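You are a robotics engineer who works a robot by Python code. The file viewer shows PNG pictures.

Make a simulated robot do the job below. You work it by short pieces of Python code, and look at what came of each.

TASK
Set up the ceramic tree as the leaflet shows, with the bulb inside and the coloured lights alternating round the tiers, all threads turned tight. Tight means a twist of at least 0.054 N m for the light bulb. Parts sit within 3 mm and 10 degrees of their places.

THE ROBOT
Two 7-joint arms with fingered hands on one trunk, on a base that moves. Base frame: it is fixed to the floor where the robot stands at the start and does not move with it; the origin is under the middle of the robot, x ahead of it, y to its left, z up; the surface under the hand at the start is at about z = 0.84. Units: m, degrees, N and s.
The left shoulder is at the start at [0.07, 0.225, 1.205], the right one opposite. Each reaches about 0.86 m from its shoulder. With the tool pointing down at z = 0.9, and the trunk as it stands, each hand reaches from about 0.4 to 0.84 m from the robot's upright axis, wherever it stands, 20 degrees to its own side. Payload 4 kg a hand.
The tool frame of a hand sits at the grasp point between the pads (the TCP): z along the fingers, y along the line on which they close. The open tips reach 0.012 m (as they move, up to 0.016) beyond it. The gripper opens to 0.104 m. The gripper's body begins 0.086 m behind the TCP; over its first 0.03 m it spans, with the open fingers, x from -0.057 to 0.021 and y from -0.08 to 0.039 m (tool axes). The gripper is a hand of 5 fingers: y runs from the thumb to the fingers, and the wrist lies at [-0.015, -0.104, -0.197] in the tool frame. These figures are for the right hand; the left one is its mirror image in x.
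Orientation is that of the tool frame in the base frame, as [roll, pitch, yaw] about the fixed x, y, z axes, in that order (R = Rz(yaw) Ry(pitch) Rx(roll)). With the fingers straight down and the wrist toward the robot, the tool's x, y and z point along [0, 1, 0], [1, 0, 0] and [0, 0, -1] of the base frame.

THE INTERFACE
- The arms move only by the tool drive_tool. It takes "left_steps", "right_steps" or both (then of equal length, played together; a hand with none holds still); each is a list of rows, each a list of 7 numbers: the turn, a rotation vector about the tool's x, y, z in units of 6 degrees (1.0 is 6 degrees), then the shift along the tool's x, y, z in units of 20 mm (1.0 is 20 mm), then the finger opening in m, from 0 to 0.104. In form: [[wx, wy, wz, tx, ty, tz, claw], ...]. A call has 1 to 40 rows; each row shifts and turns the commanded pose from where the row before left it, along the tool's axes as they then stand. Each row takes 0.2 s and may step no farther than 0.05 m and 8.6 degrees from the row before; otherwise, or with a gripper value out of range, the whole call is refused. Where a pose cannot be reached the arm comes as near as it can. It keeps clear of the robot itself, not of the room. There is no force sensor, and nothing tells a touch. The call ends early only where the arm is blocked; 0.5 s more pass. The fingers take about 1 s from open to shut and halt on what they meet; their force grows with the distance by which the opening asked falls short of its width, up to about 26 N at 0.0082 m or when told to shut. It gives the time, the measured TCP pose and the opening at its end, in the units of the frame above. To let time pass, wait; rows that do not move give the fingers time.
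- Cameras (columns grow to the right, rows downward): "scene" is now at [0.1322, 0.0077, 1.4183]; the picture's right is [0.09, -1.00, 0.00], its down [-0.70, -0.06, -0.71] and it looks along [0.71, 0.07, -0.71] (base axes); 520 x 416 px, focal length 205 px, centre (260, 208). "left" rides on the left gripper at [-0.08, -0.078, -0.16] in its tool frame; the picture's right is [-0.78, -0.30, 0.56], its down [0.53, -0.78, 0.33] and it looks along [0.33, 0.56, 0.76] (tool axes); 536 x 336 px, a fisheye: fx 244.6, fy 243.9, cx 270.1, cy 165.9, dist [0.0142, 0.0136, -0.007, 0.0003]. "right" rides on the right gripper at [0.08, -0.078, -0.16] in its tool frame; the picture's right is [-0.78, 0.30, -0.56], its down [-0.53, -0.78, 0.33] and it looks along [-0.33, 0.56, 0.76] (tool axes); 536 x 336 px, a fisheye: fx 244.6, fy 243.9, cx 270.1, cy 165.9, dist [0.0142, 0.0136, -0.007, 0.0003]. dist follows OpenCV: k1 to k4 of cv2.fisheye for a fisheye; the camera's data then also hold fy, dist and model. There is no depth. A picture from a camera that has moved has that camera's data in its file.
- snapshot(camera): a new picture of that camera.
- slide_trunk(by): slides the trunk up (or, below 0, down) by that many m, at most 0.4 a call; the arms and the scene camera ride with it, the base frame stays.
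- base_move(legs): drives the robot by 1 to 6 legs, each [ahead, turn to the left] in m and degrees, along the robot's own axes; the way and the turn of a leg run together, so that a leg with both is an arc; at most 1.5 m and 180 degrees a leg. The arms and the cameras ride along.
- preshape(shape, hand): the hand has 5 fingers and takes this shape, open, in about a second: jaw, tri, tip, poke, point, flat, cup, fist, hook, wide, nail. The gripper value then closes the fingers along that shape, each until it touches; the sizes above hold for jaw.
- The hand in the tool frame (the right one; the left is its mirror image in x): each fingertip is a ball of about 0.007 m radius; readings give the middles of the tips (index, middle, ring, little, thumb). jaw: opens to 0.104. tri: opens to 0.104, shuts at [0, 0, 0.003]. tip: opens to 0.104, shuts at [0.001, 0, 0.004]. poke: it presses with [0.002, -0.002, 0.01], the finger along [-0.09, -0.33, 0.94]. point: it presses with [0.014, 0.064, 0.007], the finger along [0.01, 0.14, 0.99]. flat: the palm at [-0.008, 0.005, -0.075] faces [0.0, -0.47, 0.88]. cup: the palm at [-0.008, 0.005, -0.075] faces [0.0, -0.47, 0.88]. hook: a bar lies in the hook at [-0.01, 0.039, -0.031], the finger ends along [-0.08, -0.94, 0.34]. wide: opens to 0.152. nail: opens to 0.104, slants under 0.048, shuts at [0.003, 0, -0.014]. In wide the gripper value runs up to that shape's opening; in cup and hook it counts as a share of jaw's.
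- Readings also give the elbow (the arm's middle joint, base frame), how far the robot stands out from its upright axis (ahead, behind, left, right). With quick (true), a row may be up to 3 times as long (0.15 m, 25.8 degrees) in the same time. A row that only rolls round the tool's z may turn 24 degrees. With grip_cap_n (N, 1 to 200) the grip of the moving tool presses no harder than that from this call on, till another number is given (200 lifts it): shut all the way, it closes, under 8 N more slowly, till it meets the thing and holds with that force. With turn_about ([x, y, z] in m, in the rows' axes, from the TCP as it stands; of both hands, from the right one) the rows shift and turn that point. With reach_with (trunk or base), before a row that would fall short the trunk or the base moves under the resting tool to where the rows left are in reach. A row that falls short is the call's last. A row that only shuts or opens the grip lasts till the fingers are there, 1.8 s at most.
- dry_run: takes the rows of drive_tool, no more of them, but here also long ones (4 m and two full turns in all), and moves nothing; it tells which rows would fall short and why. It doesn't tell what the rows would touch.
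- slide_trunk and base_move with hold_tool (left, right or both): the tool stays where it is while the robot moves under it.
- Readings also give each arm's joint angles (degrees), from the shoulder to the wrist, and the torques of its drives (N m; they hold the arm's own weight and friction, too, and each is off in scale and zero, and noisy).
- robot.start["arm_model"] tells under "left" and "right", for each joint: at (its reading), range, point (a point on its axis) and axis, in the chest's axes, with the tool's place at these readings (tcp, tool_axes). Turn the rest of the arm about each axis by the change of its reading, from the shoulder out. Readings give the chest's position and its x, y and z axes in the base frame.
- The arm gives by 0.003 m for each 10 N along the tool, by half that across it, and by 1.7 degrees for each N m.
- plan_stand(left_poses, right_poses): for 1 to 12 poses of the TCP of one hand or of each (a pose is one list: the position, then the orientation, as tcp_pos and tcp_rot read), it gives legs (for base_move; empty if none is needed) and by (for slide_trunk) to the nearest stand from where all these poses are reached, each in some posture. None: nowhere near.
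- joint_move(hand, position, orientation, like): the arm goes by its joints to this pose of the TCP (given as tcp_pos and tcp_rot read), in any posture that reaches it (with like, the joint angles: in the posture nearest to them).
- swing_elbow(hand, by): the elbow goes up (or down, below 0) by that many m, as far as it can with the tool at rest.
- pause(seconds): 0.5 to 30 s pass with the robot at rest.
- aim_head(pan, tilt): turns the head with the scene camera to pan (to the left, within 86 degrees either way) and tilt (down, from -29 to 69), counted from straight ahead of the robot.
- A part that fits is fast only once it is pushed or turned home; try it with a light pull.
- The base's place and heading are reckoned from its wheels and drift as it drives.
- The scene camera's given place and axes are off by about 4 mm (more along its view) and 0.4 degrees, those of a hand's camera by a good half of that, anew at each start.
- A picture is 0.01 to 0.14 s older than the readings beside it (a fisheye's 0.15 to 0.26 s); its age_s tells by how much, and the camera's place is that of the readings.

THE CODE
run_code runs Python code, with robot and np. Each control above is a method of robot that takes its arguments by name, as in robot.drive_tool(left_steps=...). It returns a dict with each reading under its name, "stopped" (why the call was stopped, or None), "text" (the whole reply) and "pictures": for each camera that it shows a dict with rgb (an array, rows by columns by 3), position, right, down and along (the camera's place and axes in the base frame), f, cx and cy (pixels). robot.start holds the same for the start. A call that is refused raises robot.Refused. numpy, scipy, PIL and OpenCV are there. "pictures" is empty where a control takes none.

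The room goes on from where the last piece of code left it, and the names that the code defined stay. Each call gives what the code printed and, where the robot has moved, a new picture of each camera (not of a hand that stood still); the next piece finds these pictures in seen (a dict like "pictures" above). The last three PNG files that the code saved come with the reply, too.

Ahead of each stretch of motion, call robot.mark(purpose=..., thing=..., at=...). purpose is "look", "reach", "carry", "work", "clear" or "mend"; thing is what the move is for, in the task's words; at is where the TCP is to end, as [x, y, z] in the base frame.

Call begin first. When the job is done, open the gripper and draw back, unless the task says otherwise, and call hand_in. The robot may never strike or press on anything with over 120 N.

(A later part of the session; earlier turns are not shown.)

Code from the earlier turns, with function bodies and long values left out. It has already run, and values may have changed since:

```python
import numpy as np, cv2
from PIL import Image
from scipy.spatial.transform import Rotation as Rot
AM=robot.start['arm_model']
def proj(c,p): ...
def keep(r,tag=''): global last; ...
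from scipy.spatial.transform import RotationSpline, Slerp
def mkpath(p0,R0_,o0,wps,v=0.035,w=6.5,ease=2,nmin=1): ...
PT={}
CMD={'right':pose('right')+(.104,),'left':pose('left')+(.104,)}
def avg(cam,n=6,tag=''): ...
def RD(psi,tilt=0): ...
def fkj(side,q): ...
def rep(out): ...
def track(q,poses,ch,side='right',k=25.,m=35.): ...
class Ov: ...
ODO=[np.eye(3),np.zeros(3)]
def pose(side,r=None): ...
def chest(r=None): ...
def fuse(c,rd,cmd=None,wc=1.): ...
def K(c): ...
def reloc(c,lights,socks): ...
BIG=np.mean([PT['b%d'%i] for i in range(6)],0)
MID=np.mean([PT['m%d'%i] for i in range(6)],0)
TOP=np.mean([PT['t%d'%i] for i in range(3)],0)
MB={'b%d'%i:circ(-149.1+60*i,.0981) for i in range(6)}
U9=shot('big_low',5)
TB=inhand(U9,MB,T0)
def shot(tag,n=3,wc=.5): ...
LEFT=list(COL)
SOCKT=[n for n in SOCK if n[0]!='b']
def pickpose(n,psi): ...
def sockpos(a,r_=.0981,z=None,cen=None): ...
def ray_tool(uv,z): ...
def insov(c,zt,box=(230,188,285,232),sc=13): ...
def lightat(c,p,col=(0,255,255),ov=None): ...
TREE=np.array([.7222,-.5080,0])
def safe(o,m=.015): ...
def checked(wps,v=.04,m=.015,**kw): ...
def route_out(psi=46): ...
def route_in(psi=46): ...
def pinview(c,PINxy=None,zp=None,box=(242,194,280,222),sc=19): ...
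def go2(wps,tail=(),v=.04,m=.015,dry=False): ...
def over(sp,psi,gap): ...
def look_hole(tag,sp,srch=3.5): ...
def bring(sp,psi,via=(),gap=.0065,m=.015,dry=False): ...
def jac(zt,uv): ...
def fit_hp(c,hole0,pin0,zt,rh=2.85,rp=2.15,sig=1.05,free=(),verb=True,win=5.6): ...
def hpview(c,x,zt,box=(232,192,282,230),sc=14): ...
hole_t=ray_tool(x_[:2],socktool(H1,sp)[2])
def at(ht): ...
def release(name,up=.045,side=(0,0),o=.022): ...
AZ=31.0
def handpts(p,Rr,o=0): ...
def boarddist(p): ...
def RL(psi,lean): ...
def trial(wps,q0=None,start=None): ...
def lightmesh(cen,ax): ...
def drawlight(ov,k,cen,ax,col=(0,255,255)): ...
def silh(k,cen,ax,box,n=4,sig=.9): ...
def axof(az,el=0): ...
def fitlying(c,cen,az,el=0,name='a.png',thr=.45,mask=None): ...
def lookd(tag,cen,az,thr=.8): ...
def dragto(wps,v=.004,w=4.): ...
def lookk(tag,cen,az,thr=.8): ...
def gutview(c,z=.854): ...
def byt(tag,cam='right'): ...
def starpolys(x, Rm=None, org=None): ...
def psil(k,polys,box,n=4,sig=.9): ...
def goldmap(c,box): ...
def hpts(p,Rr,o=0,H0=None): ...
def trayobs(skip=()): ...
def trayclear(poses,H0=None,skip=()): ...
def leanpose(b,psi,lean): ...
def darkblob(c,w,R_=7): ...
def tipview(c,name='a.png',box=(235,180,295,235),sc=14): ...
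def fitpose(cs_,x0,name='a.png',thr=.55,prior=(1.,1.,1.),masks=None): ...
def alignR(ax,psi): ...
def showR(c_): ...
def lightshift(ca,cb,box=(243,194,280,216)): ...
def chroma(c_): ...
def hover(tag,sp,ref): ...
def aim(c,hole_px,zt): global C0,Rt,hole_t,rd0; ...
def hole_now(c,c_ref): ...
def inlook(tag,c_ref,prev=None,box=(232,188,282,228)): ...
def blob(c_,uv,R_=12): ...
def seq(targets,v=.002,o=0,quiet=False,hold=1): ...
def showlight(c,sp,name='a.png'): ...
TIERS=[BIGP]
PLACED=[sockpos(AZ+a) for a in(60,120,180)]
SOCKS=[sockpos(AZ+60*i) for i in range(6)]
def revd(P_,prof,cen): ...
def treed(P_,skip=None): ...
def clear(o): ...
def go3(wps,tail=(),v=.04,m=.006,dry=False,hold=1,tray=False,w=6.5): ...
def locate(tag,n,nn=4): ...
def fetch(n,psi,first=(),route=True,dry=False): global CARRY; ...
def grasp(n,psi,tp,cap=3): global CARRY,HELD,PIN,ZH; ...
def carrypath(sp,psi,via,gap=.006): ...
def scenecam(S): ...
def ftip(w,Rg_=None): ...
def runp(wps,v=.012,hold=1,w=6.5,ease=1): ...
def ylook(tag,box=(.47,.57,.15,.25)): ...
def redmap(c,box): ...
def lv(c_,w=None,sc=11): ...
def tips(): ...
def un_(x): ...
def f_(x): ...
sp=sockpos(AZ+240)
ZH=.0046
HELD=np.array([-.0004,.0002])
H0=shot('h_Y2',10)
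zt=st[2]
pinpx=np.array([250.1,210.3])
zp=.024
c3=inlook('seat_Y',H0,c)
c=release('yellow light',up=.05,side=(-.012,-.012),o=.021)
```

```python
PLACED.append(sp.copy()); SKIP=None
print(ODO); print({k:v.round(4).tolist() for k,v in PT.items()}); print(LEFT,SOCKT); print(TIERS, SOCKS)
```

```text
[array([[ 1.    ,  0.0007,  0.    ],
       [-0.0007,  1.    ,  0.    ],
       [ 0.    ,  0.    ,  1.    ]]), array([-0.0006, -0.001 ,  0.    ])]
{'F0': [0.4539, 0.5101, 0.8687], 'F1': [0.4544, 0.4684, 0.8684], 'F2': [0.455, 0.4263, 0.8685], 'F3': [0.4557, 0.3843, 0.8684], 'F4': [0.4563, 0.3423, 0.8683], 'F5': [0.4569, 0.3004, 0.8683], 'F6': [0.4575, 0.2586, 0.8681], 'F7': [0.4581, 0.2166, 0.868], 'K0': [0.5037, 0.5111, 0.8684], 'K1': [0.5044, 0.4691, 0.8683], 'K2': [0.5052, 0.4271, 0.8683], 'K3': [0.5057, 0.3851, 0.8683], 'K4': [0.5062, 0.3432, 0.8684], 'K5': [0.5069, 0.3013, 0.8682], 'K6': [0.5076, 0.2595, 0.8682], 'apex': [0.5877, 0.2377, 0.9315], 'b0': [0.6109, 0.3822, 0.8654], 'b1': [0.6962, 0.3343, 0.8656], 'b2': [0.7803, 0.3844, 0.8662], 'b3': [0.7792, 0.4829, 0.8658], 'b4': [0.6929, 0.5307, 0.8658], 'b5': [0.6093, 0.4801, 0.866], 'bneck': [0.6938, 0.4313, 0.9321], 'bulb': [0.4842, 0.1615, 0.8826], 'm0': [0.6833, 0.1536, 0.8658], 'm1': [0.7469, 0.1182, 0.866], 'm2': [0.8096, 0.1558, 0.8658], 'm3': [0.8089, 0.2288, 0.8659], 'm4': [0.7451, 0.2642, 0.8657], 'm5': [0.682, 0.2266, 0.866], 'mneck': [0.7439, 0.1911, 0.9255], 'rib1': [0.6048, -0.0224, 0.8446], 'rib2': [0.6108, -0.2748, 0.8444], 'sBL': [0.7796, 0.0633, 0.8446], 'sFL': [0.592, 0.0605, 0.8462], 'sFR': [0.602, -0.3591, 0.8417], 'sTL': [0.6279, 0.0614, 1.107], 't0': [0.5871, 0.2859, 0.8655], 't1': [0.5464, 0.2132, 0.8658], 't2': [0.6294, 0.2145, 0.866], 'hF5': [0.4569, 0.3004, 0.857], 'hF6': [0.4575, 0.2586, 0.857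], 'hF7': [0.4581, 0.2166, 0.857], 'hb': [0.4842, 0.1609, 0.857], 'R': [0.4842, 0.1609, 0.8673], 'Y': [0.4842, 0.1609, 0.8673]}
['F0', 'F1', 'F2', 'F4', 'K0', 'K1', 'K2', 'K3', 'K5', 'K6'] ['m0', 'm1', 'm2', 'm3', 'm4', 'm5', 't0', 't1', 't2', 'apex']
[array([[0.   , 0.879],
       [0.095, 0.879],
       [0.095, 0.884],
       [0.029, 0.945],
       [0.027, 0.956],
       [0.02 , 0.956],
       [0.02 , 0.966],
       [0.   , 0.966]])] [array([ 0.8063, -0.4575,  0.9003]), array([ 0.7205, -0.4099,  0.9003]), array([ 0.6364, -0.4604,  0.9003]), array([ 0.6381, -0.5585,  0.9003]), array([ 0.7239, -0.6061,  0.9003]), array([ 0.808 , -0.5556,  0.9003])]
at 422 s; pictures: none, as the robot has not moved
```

```python
print(AM['right']['range']); print(last['right_joint angles'], last['trunk travel left (down, up)'], last['robot x, y, heading'],last['stands out'])
cp,cR=chest(); _,_,pts,_=fkj('right',last['right_joint angles']); print(pts@cR.T+cp); print(np.linalg.norm(pts[3]-pts[1]),np.linalg.norm(pts[5]-pts[3]))
def standch(a,dx=0,dy=0,dz=0):
    cp,cR=chest(); Rz=Rot.from_euler('z',a,degrees=True).as_matrix(); return cp+[dx,dy,dz],Rz@cR
def simto(q,ch0,ch1,pose_,n=8):
    for t in np.linspace(0,1,n)[1:]:
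        ch=(ch0[0]+t*(ch1[0]-ch0[0]),Slerp([0,1],Rot.from_matrix([ch0[1],ch1[1]]))(t).as_matrix()); q=track(q,[pose_],ch,k=0)[-1]['q']
    return q
p0,R0_,_=CMD['right']; out0=mkpath(p0,R0_,.022,[([.575,-.50,.985],RD(27),.022)]+route_out()+[([.52,.2,.97],RD(50),.022)],.04); o=track(last['right_joint angles'],out0,chest(),k=0); print(rep(o)); qa=o[-1]['q']
for a in (22,26,30,34):
    ch=standch(a); q=simto(qa,chest(),ch,out0[-1]); print('a',a,'shoulder',(pts[1]@ch[1].T+ch[0]).round(3),q.round())
    for n in ('K0','F0'):
        pg,Rg=pickpose(n,62); P1=mkpath(*out0[-1],[(pg+[0,0,.04],Rg,.022),(pg,Rg,.022)],.04); o=track(q,P1,ch,k=0); print('  ',n,rep(o))
    s331=sockpos(AZ+300); pa,Ra=over(s331,5,-.008)
    P2=mkpath(*P1[-1],[([.5,.4,.95],RD(55),0),([.512,-.05,.96],RD(46),0),([.522,-.31,.97],RD(40),0),([.575,-.50,.985],RD(27),0),([.70,-.62,.985],RD(8),0),(pa+[0,0,.03],Ra,0),(pa,Ra,0)],.04); o=track(o[-1]['q'],P2,ch,k=0); print('   331',rep(o))
```

```text
[[-66.0, 170.0], [-23.0, 147.0], [-147.0, 147.0], [2.0, 144.0], [-164.0, 164.0], [-115.0, 115.0], [-172.0, 172.0]]
[49.2, 108.8, -115.1, 61.5, 18.1, 26.7, 98.9] [-0.802, 0.138] [0.0276, -0.1268, 44.6] [0.542, 0.27, 0.589, 0.89]
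[[ 0.1861 -0.1926  1.3074]
 [ 0.2351 -0.2426  1.3074]
 [ 0.2834 -0.3264  1.3282]
 [ 0.4058 -0.5209  1.3591]
 [ 0.4739 -0.5718  1.3044]
 [ 0.6101 -0.6473  1.1622]
 [ 0.6426 -0.6428  1.1181]]
0.3305629525957327 0.31062576427097716
elb 51 fore 71 wr 85 cam 150 hand 69 tree 30 | err 0 49:66 36:133 -114:-84 65:137 5:36 -68:26 66:97 step 10
a 22 shoulder [ 0.262 -0.157  1.307] [ 59.  69. -81. 118.  33. -67.  79.]
   K0 elb 50 fore 70 wr 105 cam 227 hand 119 tree 200 | err 8 60:70 1:67 -81:-77 9:117 34:62 -67:-34 21:78 step 22
   F0 elb 49 fore 69 wr 106 cam 228 hand 120 tree 200 | err 0 60:69 4:67 -81:-80 24:117 34:48 -69:-40 40:79 step 15
   331 elb 47 fore 67 wr 59 cam 98 hand 73 tree 6 | err 207 39:129 8:142 -145:-81 6:143 -81:47 -67:50 44:162 step 51
a 26 shoulder [ 0.263 -0.14   1.307] [ 58.  75. -81. 121.  33. -65.  82.]
   K0 elb 54 fore 74 wr 105 cam 227 hand 119 tree 200 | err 0 58:69 12:74 -81:-79 24:120 33:54 -66:-37 33:81 step 15
   F0 elb 52 fore 72 wr 106 cam 228 hand 120 tree 200 | err 0 58:68 14:73 -81:-80 37:120 33:45 -68:-43 48:81 step 12
   331 elb 49 fore 37 wr 12 cam 98 hand 73 tree 6 | err 187 31:120 17:141 -143:-81 8:142 -73:44 -66:58 50:154 step 67
a 30 shoulder [ 0.263 -0.124  1.307] [ 56.  81. -82. 123.  32. -63.  85.]
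   K0 elb 57 fore 77 wr 105 cam 227 hand 119 tree 200 | err 0 56:68 22:80 -82:-79 37:122 32:50 -65:-40 42:84 step 13
   F0 elb 55 fore 75 wr 106 cam 228 hand 120 tree 200 | err 0 56:67 23:80 -82:-80 46:122 32:43 -68:-45 53:84 step 11
   331 elb 53 fore 37 wr 24 cam 98 hand 73 tree -0 | err 235 37:115 25:144 -145:-80 21:143 -82:42 -65:49 55:163 step 51
a 34 shoulder [ 0.262 -0.107  1.307] [ 54.  88. -83. 126.  31. -61.  88.]
   K0 elb 61 fore 81 wr 105 cam 227 hand 119 tree 200 | err 0 54:66 31:86 -82:-79 45:124 31:48 -64:-42 48:87 step 12
   F0 elb 59 fore 79 wr 106 cam 228 hand 120 tree 200 | err 0 54:66 30:86 -82:-79 53:125 31:42 -67:-47 57:88 step 10
   331 elb 57 fore 0 wr -10 cam 98 hand 73 tree 6 | err 237 40:100 32:142 -146:-79 30:143 -73:41 -64:48 59:157 step 49
at 422 s; pictures: none, as the robot has not moved
```

```python
def turn(a,tag,lights=None):
    r=keep(robot.base_move(legs=[[0,a]],hold_tool='right')); print('t',r['time'],r['stopped'] or '',r['robot x, y, heading'],'pos',pose('right')[0],'q',r['right_joint angles'],'open',r['right_opening'])
    c=avg('right',4,tag); fuse(c,last); reloc(c,LEFT,SOCKT); c['rd']={a:b for a,b in last.items() if a!='pictures'}; return c
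n='K0'; pg,Rg=pickpose(n,60); robot.mark(purpose='reach',thing='red light',at=[float(x) for x in pg])
r=go3([([.58,-.51,.985],RD(27),.022)]+route_out()+[([.505,.31,.955],RD(52),.022)],tray=(n,))
c=turn(29,'turnK0')
```

```text
29 rows every row is in reach | elb 48 fore 68 wr 91 cam 151 hand 69 tree 30 | err 0 49:68 17:133 -114:-84 65:137 5:38 -68:26 60:97 step 9
   nearest thing 35 mm (3, (np.int64(0), np.int64(18))) lowest knuckle 0.9440 cam [0.393 0.298 1.115]
t 428.1  pos [0.5017 0.3089 0.9556] err [-3.3 -1.1  0.6] open 0.0234 q [67.3, 16.7, -82.7, 75.5, 37.4, -63.4, 59.8]
t 433.0  [0.025, -0.1279, 72.9] pos [0.5077 0.3033 0.9553] q [58.1, 61.3, -77.3, 104.9, 34.9, -66.0, 76.6] open 0.0234
pnp n 14 d mm [-3.3  7.3 -0.4] deg [0.01 0.02 0.57] rms px 0.16
pnp n 14 d mm [ 0. -0. -0.] deg [0. 0. 0.] rms px 0.16
ODO [-0.8202  1.3064] 0.53 pose [0.5053 0.311  0.9547] psi 52.15 tilt [0.21 0.46 0.  ]
at 433 s; pictures: scene, right, left
```

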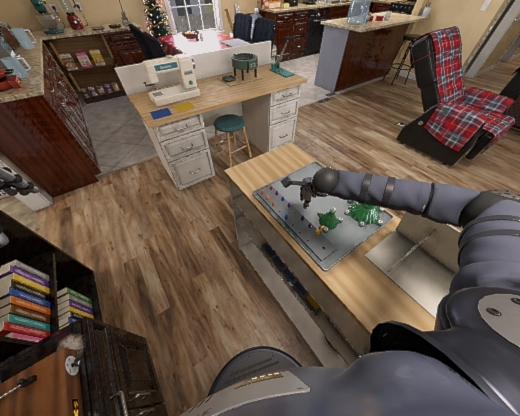

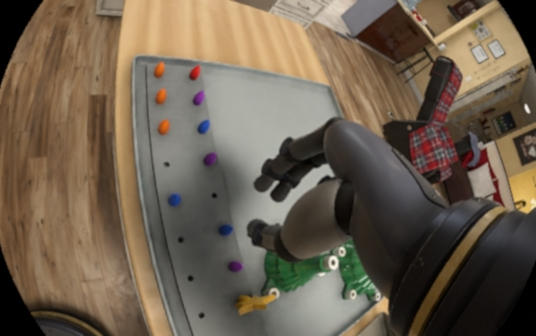

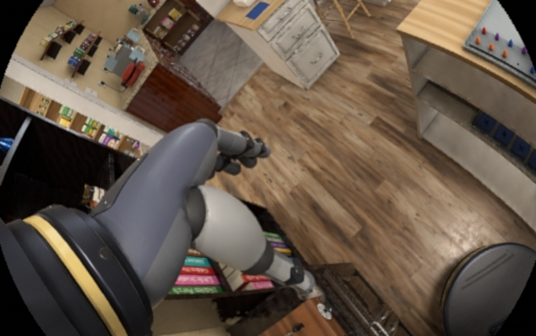

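```python
for ps in (50,60,70):
    pg,Rg=pickpose(n,ps); trayclear([(pg,Rg,.021)],skip=(n,))
psi=62; c,tp,e=fetch(n,psi,route=False)
```

```text
nearest thing 17 mm (0, (np.int64(18), np.int64(9))) lowest knuckle 0.8617 cam [0.39  0.503 1.033]
   nearest thing 12 mm (0, (np.int64(18), np.int64(9))) lowest knuckle 0.8617 cam [0.393 0.484 1.033]
   nearest thing 7 mm (0, (np.int64(18), np.int64(9))) lowest knuckle 0.8617 cam [0.399 0.465 1.033]
9 rows every row is in reach | elb 47 fore 67 wr 183 cam 303 hand 216 tree 200 | err 0 59:67 24:60 -78:-77 42:103 35:48 -66:-44 43:75 step 14
   nearest thing 20 mm (7, (np.int64(17), np.int64(9))) lowest knuckle 0.8857 cam [0.394 0.48  1.057]
t 435.1  pos [0.5013 0.5112 0.8982] err [-1.3  0.5  1.5] open 0.0234 q [65.0, 23.7, -76.3, 42.1, 47.5, -44.7, 42.6]
pnp n 6 d mm [ 1.8 -2.   0.4] deg [ 0.01  0.   -0.21] rms px 0.26
   K0 in tool [ 0.5  1.9 29.9]
at 435 s; pictures: scene, right
```

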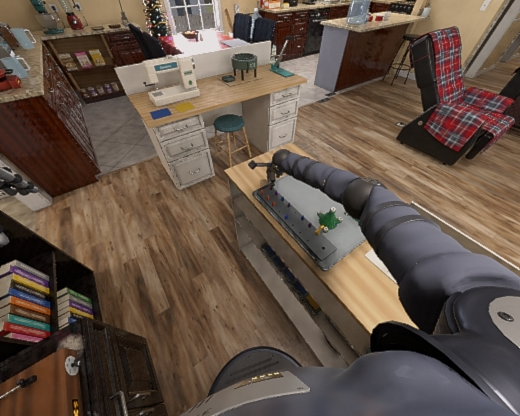

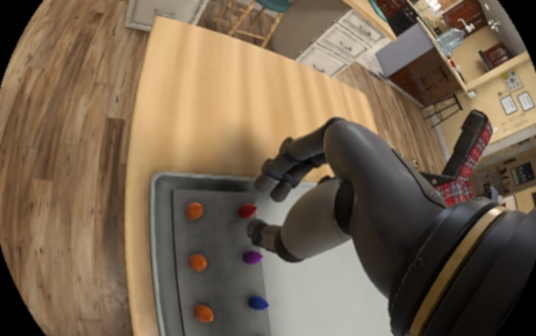

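```python
sp=sockpos(AZ+300); DEST=sp+[0,0,.016]; c2=grasp(n,59,tp,cap=7)
```

```text
6 rows every row is in reach | elb 120 fore 140 wr 324 cam 445 hand 398 tree 200 | err 0 64:65 20:24 -77:-76 36:42 46:47 -44:-42 43:45 step 2
t 437.4  pos [0.5014 0.5125 0.8726] err [-1.2  1.8 -0.1] open 0.0201 q [63.5, 19.9, -76.4, 35.6, 45.3, -42.2, 44.8]
pnp n 5 d mm [ 1.5 -2.7 -0.4] deg [0.   0.   0.03] rms px 0.32
   K0 in tool [0.4 0.8 3.9]
t 438.5 open 0.0031 tips [[9.3, 8.0, 4.2], [-8.1, 9.1, 6.1], [0.0, -11.1, 2.0]] 
pnp n 4 d mm [ 0.3 -1.9  0.3] deg [0.01 0.01 0.01] rms px 0.26
   K0 in tool [-0.8  0.5  4.8]
t 440.0 stopped None pos [0.5017 0.5118 0.9057] err mm [-0.9  1.1 -1. ] deg [-0.  -0.2  0.1] open 0.002 q [66.2, 23.9, -78.1, 43.5, 46.0, -46.9, 47.5]
   tips [[7.1, 9.5, 3.4], [-8.5, 8.9, 5.0], [1.4, -11.0, 4.7]] held [-0.2  0.7] 4.3
at 440 s; pictures: scene, right, a.png
```

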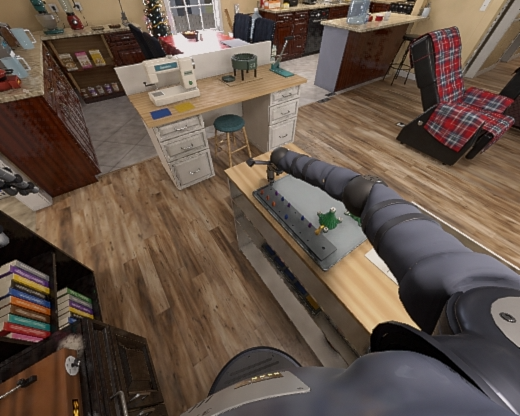

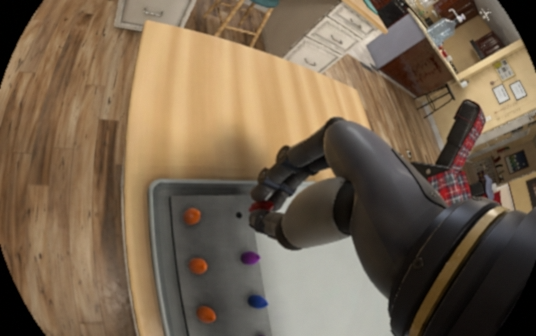

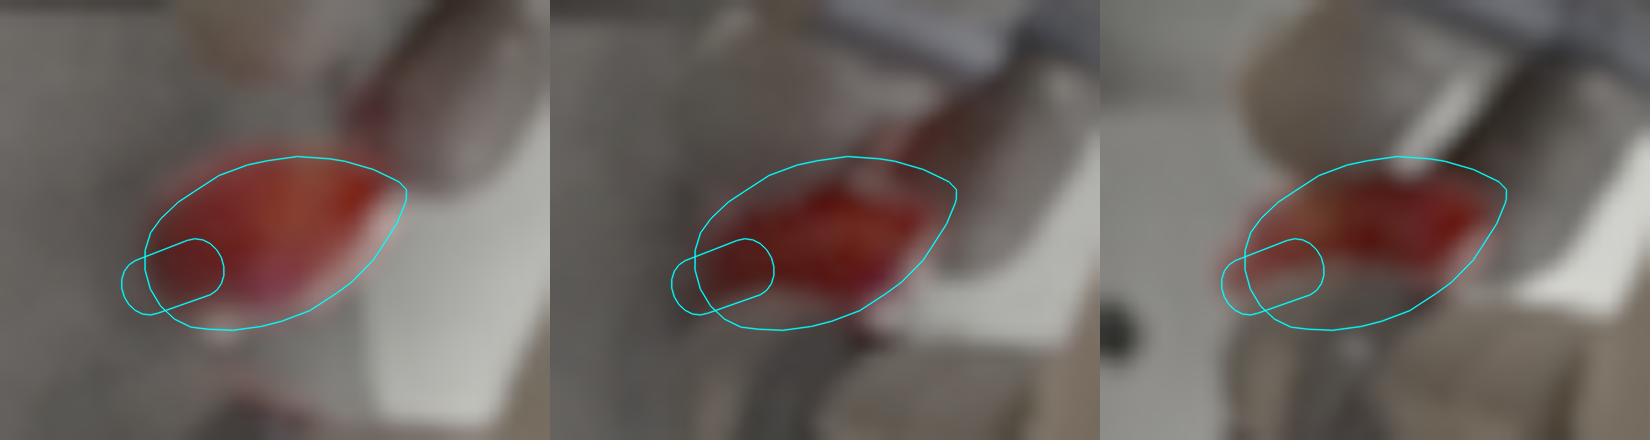

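```python
for t in ['closedF7','liftF7','pre1','closedF6','liftF6','h_F6','closedF5','liftF5','h_F5','liftR2','h_R','closedK4','liftK4','h_K4','closedF3','liftF3','h_F3','t0','liftY','h_Y','closedK0','liftK0']:
    c_=byt(t); 
    if 'rd' in c_: print(t,c_['rd']['time'],c_['rd']['right_opening'],(np.array(c_['rd']['right_fingertips'])[[0,1,4]]*1e3).round(1).tolist())
c3=shot('liftK0b',8); print(lightshift(c2,c3))
```

```text
closedF7 187.4 0.0042 [[8.9, 7.9, 4.0], [-8.2, 9.4, 4.8], [0.4, -11.2, 3.2]]
liftF7 188.9 0.0045 [[8.9, 7.9, 4.0], [-9.0, 9.0, 5.1], [0.4, -11.2, 3.2]]
pre1 194.3 0.0043 [[8.9, 7.9, 4.0], [-9.0, 9.0, 5.1], [0.4, -11.2, 3.2]]
closedF6 212.8 0.0051 [[9.4, 7.7, 4.1], [-8.7, 6.8, 4.7], [0.6, -11.6, 2.0]]
liftF6 214.4 0.005 [[9.4, 7.7, 4.1], [-8.4, 6.7, 4.0], [0.6, -11.6, 2.0]]
h_F6 220.5 0.0059 [[8.9, 7.5, 3.8], [-9.0, 5.5, 4.2], [0.3, -12.1, 1.7]]
closedF5 238.8 0.0083 [[9.1, 9.0, 3.8], [-9.1, 8.4, 3.5], [0.3, -12.0, 2.0]]
liftF5 240.3 0.0074 [[8.0, 9.9, 4.1], [-9.1, 8.4, 3.5], [-0.3, -12.4, 3.8]]
h_F5 246.7 0.0 [[9.3, 4.2, 4.3], [-9.2, 3.7, 4.3], [0.6, -4.8, 2.6]]
liftR2 309.4 0.0038 [[9.1, 10.4, 4.1], [-8.1, 7.2, 3.9], [-0.4, -10.1, 3.2]]
h_R 315.2 0.0037 [[8.7, 9.0, 4.3], [-8.1, 7.2, 3.9], [-0.4, -10.1, 3.2]]
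closedK4 329.1 0.0041 [[9.0, 8.7, 3.9], [-8.2, 10.7, 4.1], [-0.1, -9.5, 3.4]]
liftK4 330.5 0.0017 [[9.0, 8.7, 3.9], [-7.8, 9.9, 5.1], [0.0, -10.2, 4.2]]
h_K4 337.5 0.0018 [[8.5, 8.5, 3.5], [-9.5, 8.6, 4.0], [1.4, -10.4, 3.9]]
closedF3 353.6 0.0036 [[8.8, 9.1, 4.1], [-9.4, 8.5, 4.6], [-0.3, -10.9, 2.6]]
liftF3 354.9 0.002 [[8.8, 9.1, 4.1], [-9.4, 8.5, 4.6], [-0.1, -11.8, 3.6]]
h_F3 362.7 0.0 [[9.1, 5.2, 3.7], [-9.0, 5.2, 3.3], [0.1, -5.8, 1.9]]
t0 406.5 0.0057 [[9.1, 6.5, 3.8], [-8.2, 9.2, 4.5], [-0.6, -10.2, 1.9]]
liftY 411.1 0.0046 [[9.1, 6.5, 3.8], [-8.2, 9.2, 4.5], [0.3, -10.4, 3.4]]
h_Y 417.5 0.0046 [[9.1, 6.5, 3.8], [-8.2, 9.2, 4.5], [1.4, -10.7, 2.1]]
closedK0 438.5 0.0031 [[9.3, 8.0, 4.2], [-8.1, 9.1, 6.1], [0.0, -11.1, 2.0]]
liftK0 440.0 0.002 [[7.1, 9.5, 3.4], [-8.5, 8.9, 5.0], [1.4, -11.0, 4.7]]
(array([0.01, 0.  ]), np.float32(0.0), 1.0)
at 440 s; pictures: none, as the robot has not moved
```

```python
p=CMD['right'][0]
r=go3([([.53,.47,.918],RD(57),0),([.54,.335,.93],RD(52),0)],v=.025,tray=(n,))
c3=shot('midK0',6); print(lightshift(c2,c3),last['right_opening'])
Image.fromarray(np.hstack([Ov(c2,(232,188,282,228),14,gamma=.6).im,Ov(c3,(232,188,282,228),14,gamma=.6).im])).save('a.png')
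```

```text
11 rows every row is in reach | elb 44 fore 60 wr 170 cam 294 hand 218 tree 200 | err 0 58:66 25:58 -78:-78 45:94 36:46 -59:-47 48:72 step 8
   nearest thing 23 mm (1, (np.int64(17), np.int64(9))) lowest knuckle 0.8972 cam [0.428 0.323 1.09 ]
t 442.3  pos [0.5392 0.3368 0.929 ] err [-0.8  1.8 -1. ] open 0.0024 q [56.9, 57.7, -76.9, 93.5, 35.3, -59.3, 71.5]
(array([0.09, 0.05]), np.float32(2.6), 0.967) 0.0024
at 442 s; pictures: scene, right, a.png
```

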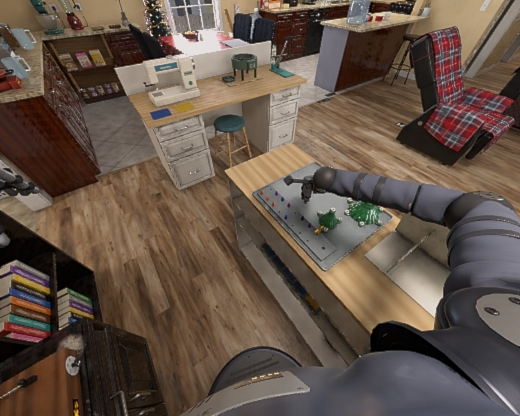

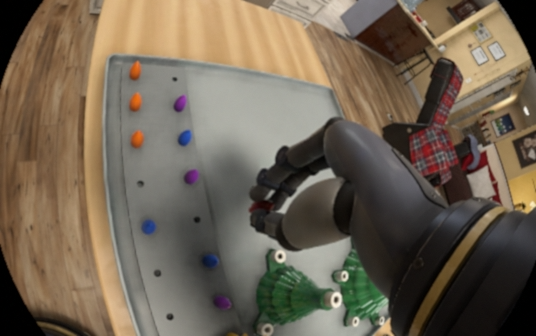

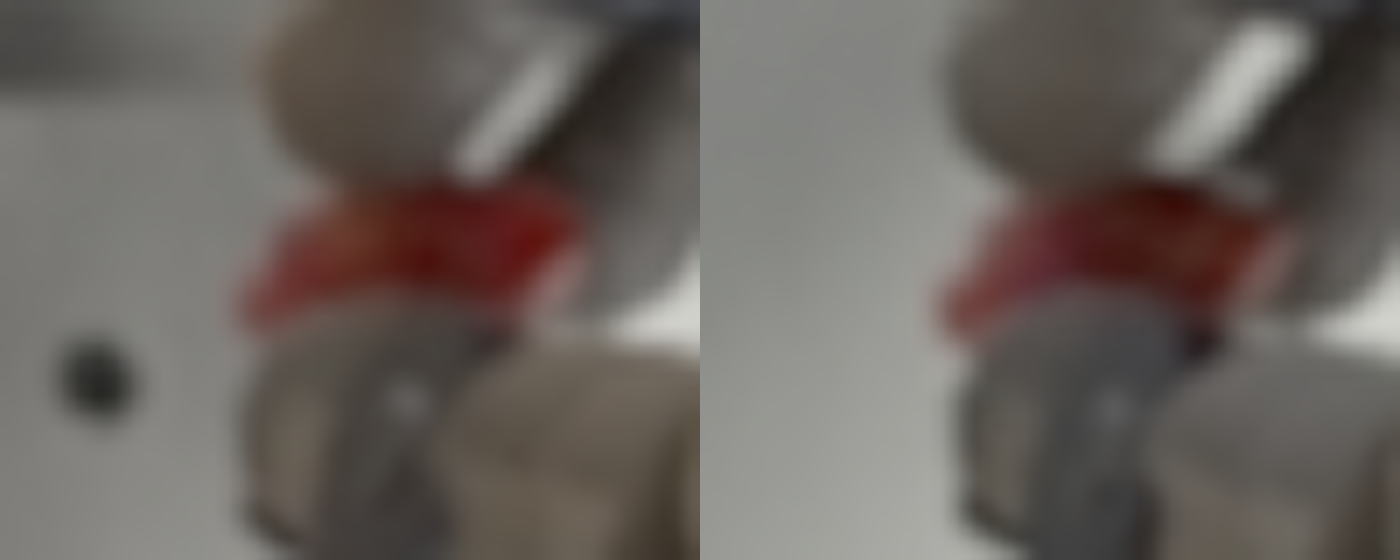

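```python
def simturn(a):
    q=np.array(last['right_joint angles']); out=[]
    for t in np.linspace(0,a,10)[1:]: o=track(q,[CMD['right']],standch(t),k=0); q=o[-1]['q']; out+=o
    print('turn sim',rep(out)); return min(min(clear(x).values()) for x in out)
assert simturn(-29)>.015
c=turn(-29,'backK0'); print(lightshift(c3,c))
```

```text
turn sim elb 39 fore 58 wr 170 cam 294 hand 218 tree 200 | err 0 58:66 12:53 -81:-77 60:91 36:40 -60:-55 52:69 step 5
t 447.6  [0.0279, -0.1308, 44.5] pos [0.5333 0.3407 0.9296] q [66.5, 11.2, -81.6, 59.9, 39.3, -55.7, 52.2] open 0.0031
pnp n 15 d mm [ 5.9 -5.4 -0.3] deg [ 0.06  0.05 -0.63] rms px 0.22
pnp n 15 d mm [ 0. -0. -0.] deg [0.02 0.02 0.01] rms px 0.21
ODO [1.4527 1.7169] -0.09 pose [0.5401 0.3357 0.9298] psi 51.75 tilt [-0.   -0.14  0.  ]
(array([-0.12,  0.11]), np.float32(-1.7), 0.992)
at 448 s; pictures: scene, right, left
```

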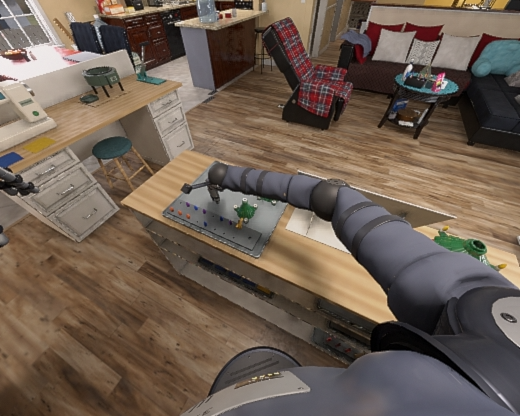

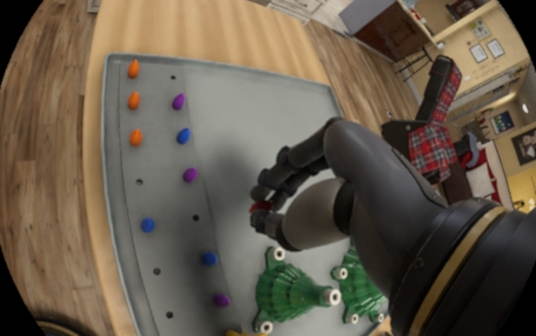

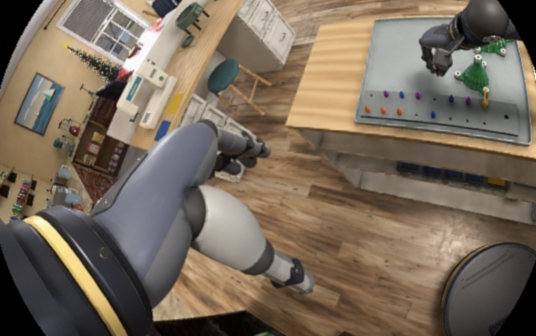

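```python
SKIP=sp; PIN=np.array([.0003,.0008]); ZH=.0052
def cp2(sp,psi,via,gap=.007,first=()):
    pa,Ra=over(sp,psi,gap)
    return list(first)+[([.512,-.05,.96],RD(46),0),([.522,-.31,.97],RD(45),0)]+list(via)+[(pa+[0,0,.022],Ra,0)],[((pa,Ra,0),.006)]
for ps in (-15,-5,5,15):
    o=go3(*cp2(sp,ps,[([.575,-.50,.985],RD(27),0),([.70,-.60,.985],RD(ps+8),0)],first=[([.512,.27,.962],RD(49),0)]),dry=True,tray=(n,)); print(o[-1]['q'].round(),{k:round(v*1e3) for k,v in clear(o[-1]).items()})
```

```text
37 rows every row is in reach | elb 46 fore 66 wr 93 cam 95 hand 71 tree 15 | err 0 -31:66 13:134 -113:-42 56:139 -4:39 -71:16 54:150 step 20
   nearest thing 43 mm (3, (np.int64(17), np.int64(18))) lowest knuckle 0.9237 cam [0.399 0.07  1.121]
[-31.  99. -42.  56.   1.   9. 150.] {'up': 226, 'elb': 211, 'fore': 120, 'wr': 134, 'cam': 95, 'hand': 180, 'tree': 15}
36 rows every row is in reach | elb 46 fore 66 wr 93 cam 95 hand 71 tree 16 | err 0 11:66 13:134 -113:-73 52:139 -9:39 -71:19 54:143 step 13
   nearest thing 43 mm (3, (np.int64(17), np.int64(18))) lowest knuckle 0.9236 cam [0.399 0.071 1.121]
[ 12.  95. -74.  52.  -8.  16. 141.] {'up': 230, 'elb': 215, 'fore': 136, 'wr': 151, 'cam': 95, 'hand': 185, 'tree': 16}
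36 rows every row is in reach | elb 46 fore 66 wr 93 cam 102 hand 71 tree 18 | err 0 37:66 13:134 -114:-81 45:139 -6:39 -71:27 54:127 step 12
   nearest thing 43 mm (3, (np.int64(17), np.int64(18))) lowest knuckle 0.9236 cam [0.399 0.071 1.121]
[ 37.  92. -98.  45.   2.  25. 121.] {'up': 221, 'elb': 206, 'fore': 147, 'wr': 170, 'cam': 102, 'hand': 191, 'tree': 18}
36 rows every row is in reach | elb 46 fore 66 wr 93 cam 113 hand 71 tree 18 | err 0 44:66 13:134 -115:-81 36:139 -4:39 -71:37 54:112 step 12
   nearest thing 43 mm (3, (np.int64(17), np.int64(18))) lowest knuckle 0.9236 cam [0.399 0.071 1.121]
[  50.   89. -115.   36.   13.   36.  106.] {'up': 201, 'elb': 186, 'fore': 148, 'wr': 182, 'cam': 113, 'hand': 190, 'tree': 18}
at 448 s; pictures: scene
```

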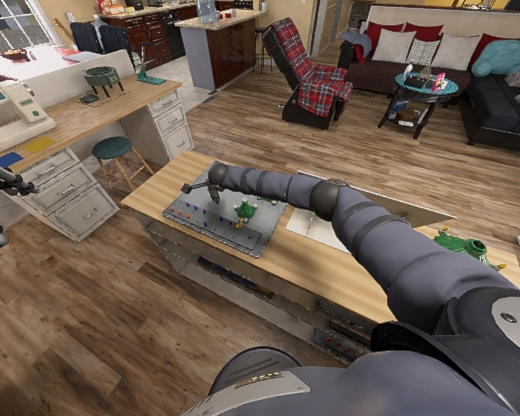

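```python
ps=10; robot.mark(purpose='carry',thing='red light',at=[float(x) for x in DEST])
r=go3(*cp2(sp,ps,[([.575,-.50,.985],RD(27),0),([.70,-.60,.985],RD(ps+6),0)],gap=.008,first=[([.512,.27,.962],RD(49),0)]))
H0,st=hover('h_K0',sp,c3); print(last['right_opening'])
```

```text
36 rows every row is in reach | elb 46 fore 66 wr 93 cam 107 hand 71 tree 19 | err 0 44:66 13:134 -114:-81 42:139 -4:39 -71:31 54:120 step 12
t 455.2  pos [ 0.8053 -0.5552  0.9345] err [-2.   0.8  1.5] open 0.0029 q [40.2, 91.9, -101.5, 42.8, 7.1, 29.3, 113.0]
plate [0. 0. 0.] 0 gap 9.1 pred hole px [246.  211.3] pin px [249.8 210.4]
0.0029
at 455 s; pictures: scene, right, a.png
```

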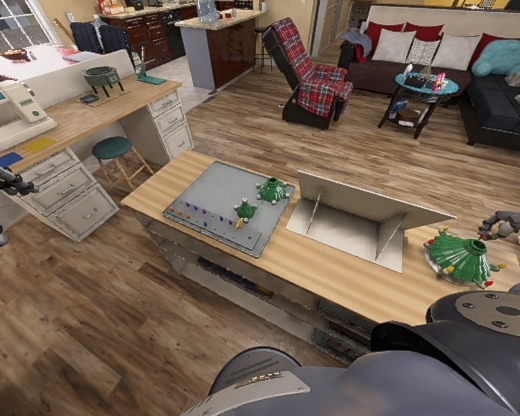

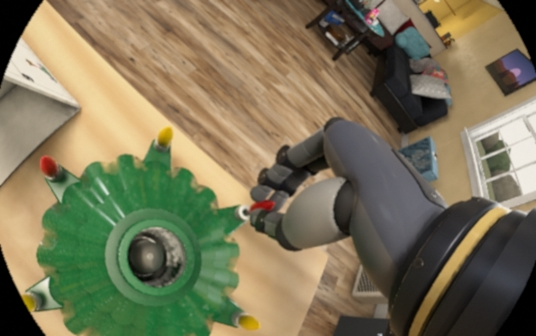

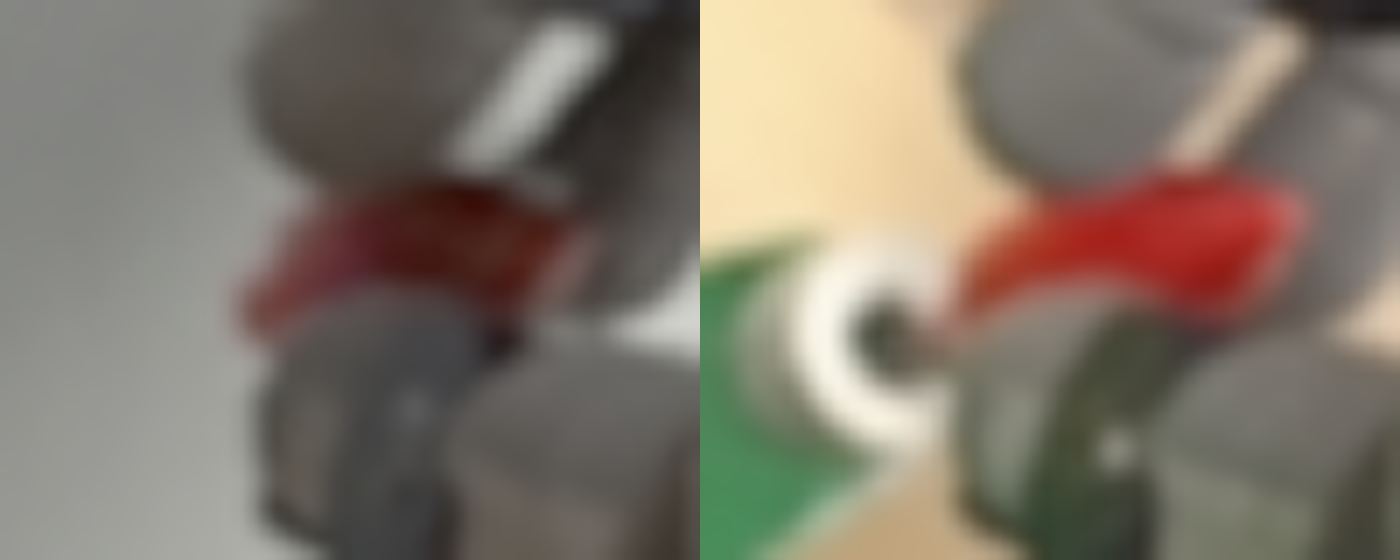

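```python
zt=st[2]; x=fit_hp(H0,np.array([245.4,211.7]),np.array([249.8,210.5]),zt,rh=3,rp=2.3,sig=.95,win=5); x1=fit_hp(H0,np.array([245.4,211.7]),None,zt,rh=3,sig=.95,win=4.2)
hp_=(x[:2]+x1[:2])/2; aim(H0,hp_,zt); pinpx=np.array([249.8,210.5]); zp=ZH+.0195; print(hole_t*1e3,ray_tool(pinpx,zp)*1e3)
assert np.abs(hole_t[:2]-ray_tool(pinpx,zp)[:2]).max()<.003
seq([at(ray_tool(pinpx,zp+.003)),at(ray_tool(pinpx,zp-.0015))]); c=inlook('in_K0',H0); print(lightshift(H0,c))
```

```text
hole [245.01 211.98] pin [247.56 213.18] r [3.   2.3  0.95] rms 6.0
hole [244.98 211.97] pin [0. 0.] r [3.   2.15 0.95] rms 10.4
[ 0.3478  1.0499 33.8484] [ 0.3087  0.7147 24.7   ]
t 457.0  pos [ 0.8074 -0.5557  0.9239] err [-1.1  0.7  1.5]
hole in tool [ 0.9 -0.4 23. ] F [-0.2 -0.   0.1] open 0.0029
(array([-0.07, -0.03]), np.float32(-0.5), 0.998)
at 457 s; pictures: scene, right, a.png
```

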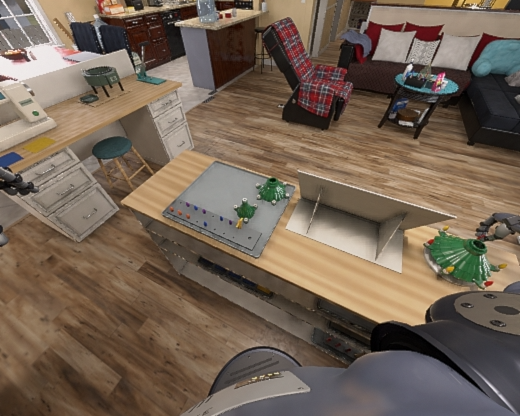

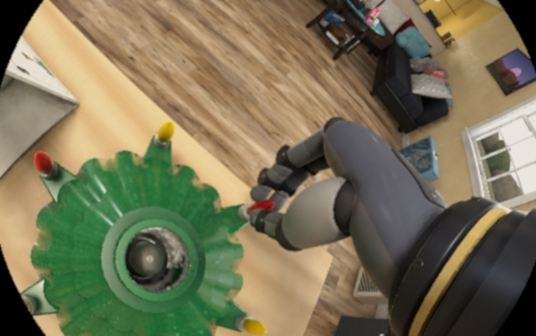

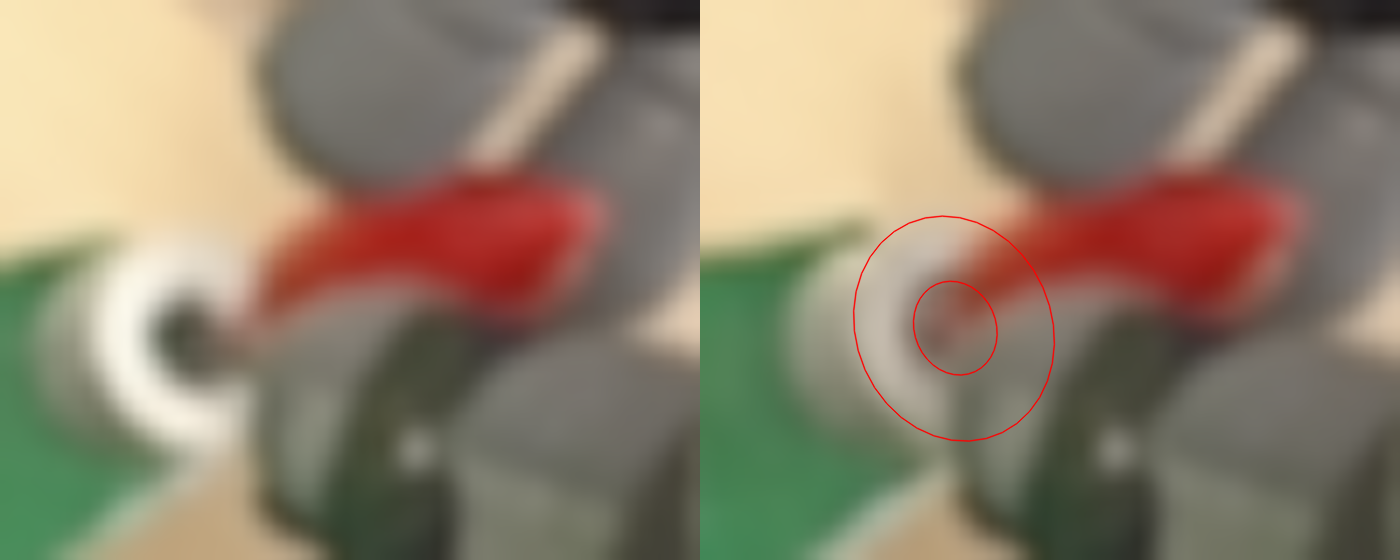

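```python
robot.mark(purpose='work',thing='red light',at=[float(x) for x in at([HELD[0],HELD[1],ZH+.0097])])
seq([at([-.0002,.001,ZH+.0101])]); c3=inlook('seat_K0',H0,c); print(lightshift(H0,c3))
```

```text
t 458.6  pos [ 0.8062 -0.5566  0.9154] err [-1.2 -1.2  0.9]
hole in tool [ 1.   0.3 15.2] F [-1.   0.2 -1.4] open 0.0042
(array([ 0.63, -0.3 ]), np.float32(-0.9), 0.989)
at 459 s; pictures: scene, right, a.png
```

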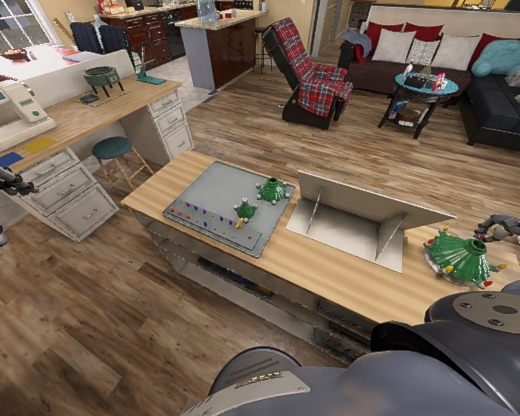

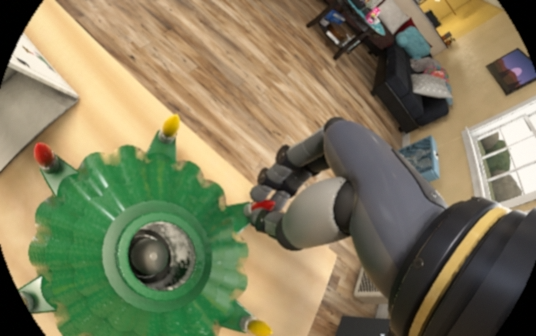

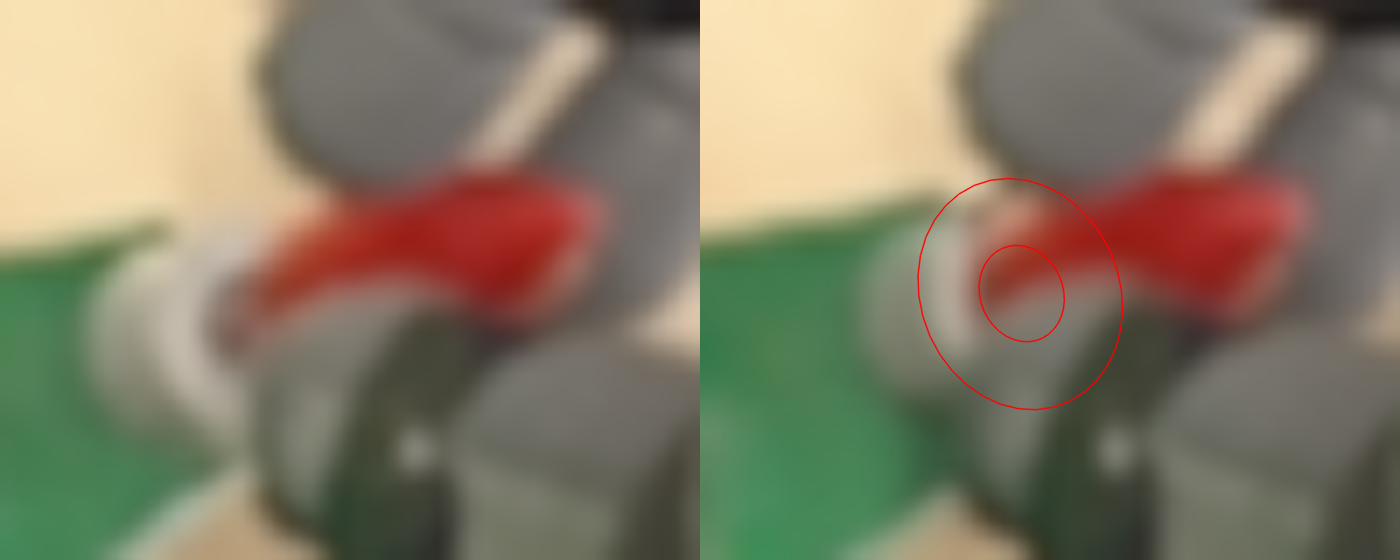

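```python
c=release('red light',up=.07,side=(-.006,-.012),o=.021); CARRY=np.zeros((0,4)); showlight(c,sp); PLACED.append(sp.copy()); SKIP=None; BD=c
print(BIG,MID,TOP)
```

```text
t 461.8  [ 0.801  -0.5676  0.9859] 0.0211
[0.6948 0.4324 0.8658] [0.746  0.1912 0.8659] [0.5876 0.2379 0.8657]
at 462 s; pictures: scene, right, a.png
```

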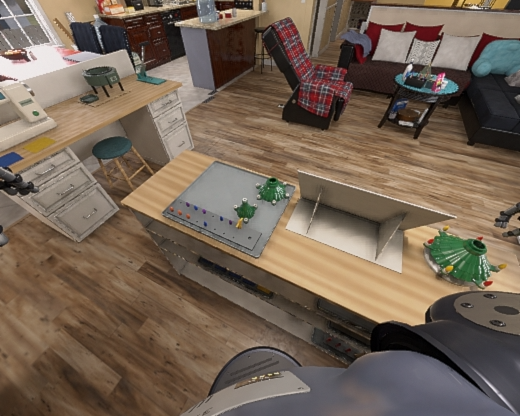

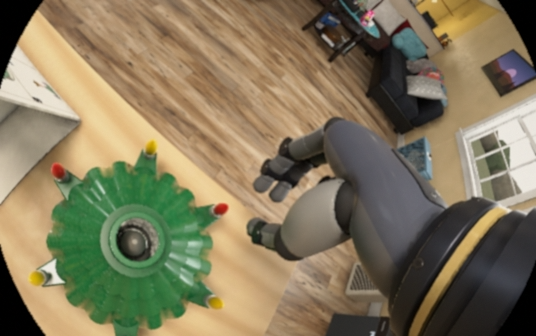

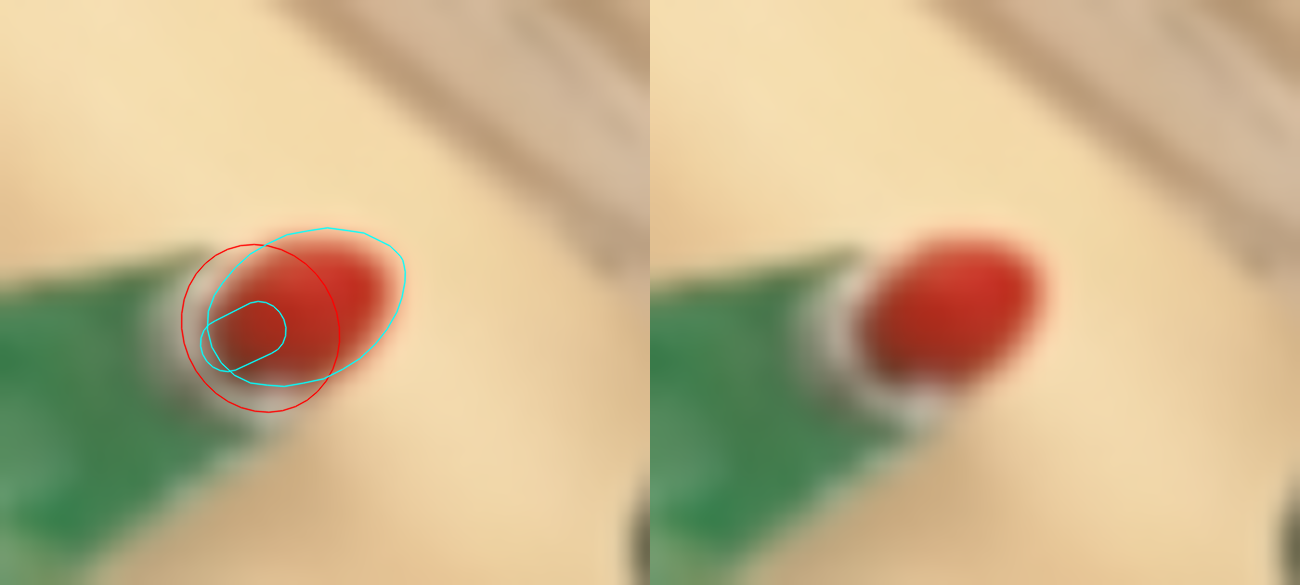

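```python
ims=[]
for t in ['h_Y','in_K0']:
    c_=byt(t); k=K(c_); u,v=proj(k,np.r_[TREE[:2],.955]).round().astype(int); ov=Ov(c_,(u-55,v-55,u+55,v+55),7,gamma=.9)
    for r_,z in((.02,.966),(.015,.966),(.02,.956),(.0265,.956),(.0265,.944)): ov.hc(k,np.r_[TREE[:2],z],r_)
    ims.append(np.vstack([Ov(c_,(u-55,v-55,u+55,v+55),7,gamma=.9).im,ov.im]))
Image.fromarray(np.hstack(ims)).save('a.png')
ims=[]
for t in ['up1','yu1']:
    c_=byt(t); k=K(c_); u,v=proj(k,MID+[-.06,0,.02]).round().astype(int); print(t,c_['tool'][0],u,v); ims.append(Ov(c_,(max(u-90,0),max(v-75,0),max(u-90,0)+180,max(v-75,0)+150),5,gamma=.8).im)
Image.fromarray(np.hstack(ims)).save('b.png')
print(U9.keys(), MB, TB)
```

```text
up1 [0.487  0.1582 0.8726] 347 74
yu1 [0.4867 0.1605 0.8703] 355 75
dict_keys(['position', 'right', 'down', 'along', 'f', 'cx', 'cy', 'fy', 'dist', 'model', 'age_s', 'rgb', 'rgbf', 'raw', 'tool', 'cmd', 'rd']) {'b0': array([-0.0842, -0.0504,  0.    ]), 'b1': array([ 0.0015, -0.0981,  0.    ]), 'b2': array([ 0.0857, -0.0477,  0.    ]), 'b3': array([0.0842, 0.0504, 0.    ]), 'b4': array([-0.0015,  0.0981,  0.    ]), 'b5': array([-0.0857,  0.0477,  0.    ])} (array([-0.0008, -0.0003,  0.0534]), array([[-0.7943,  0.6074, -0.0062],
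       [ 0.6074,  0.7944,  0.0062],
       [ 0.0087,  0.0011, -1.    ]]))
at 462 s; pictures: a.png, b.png
```

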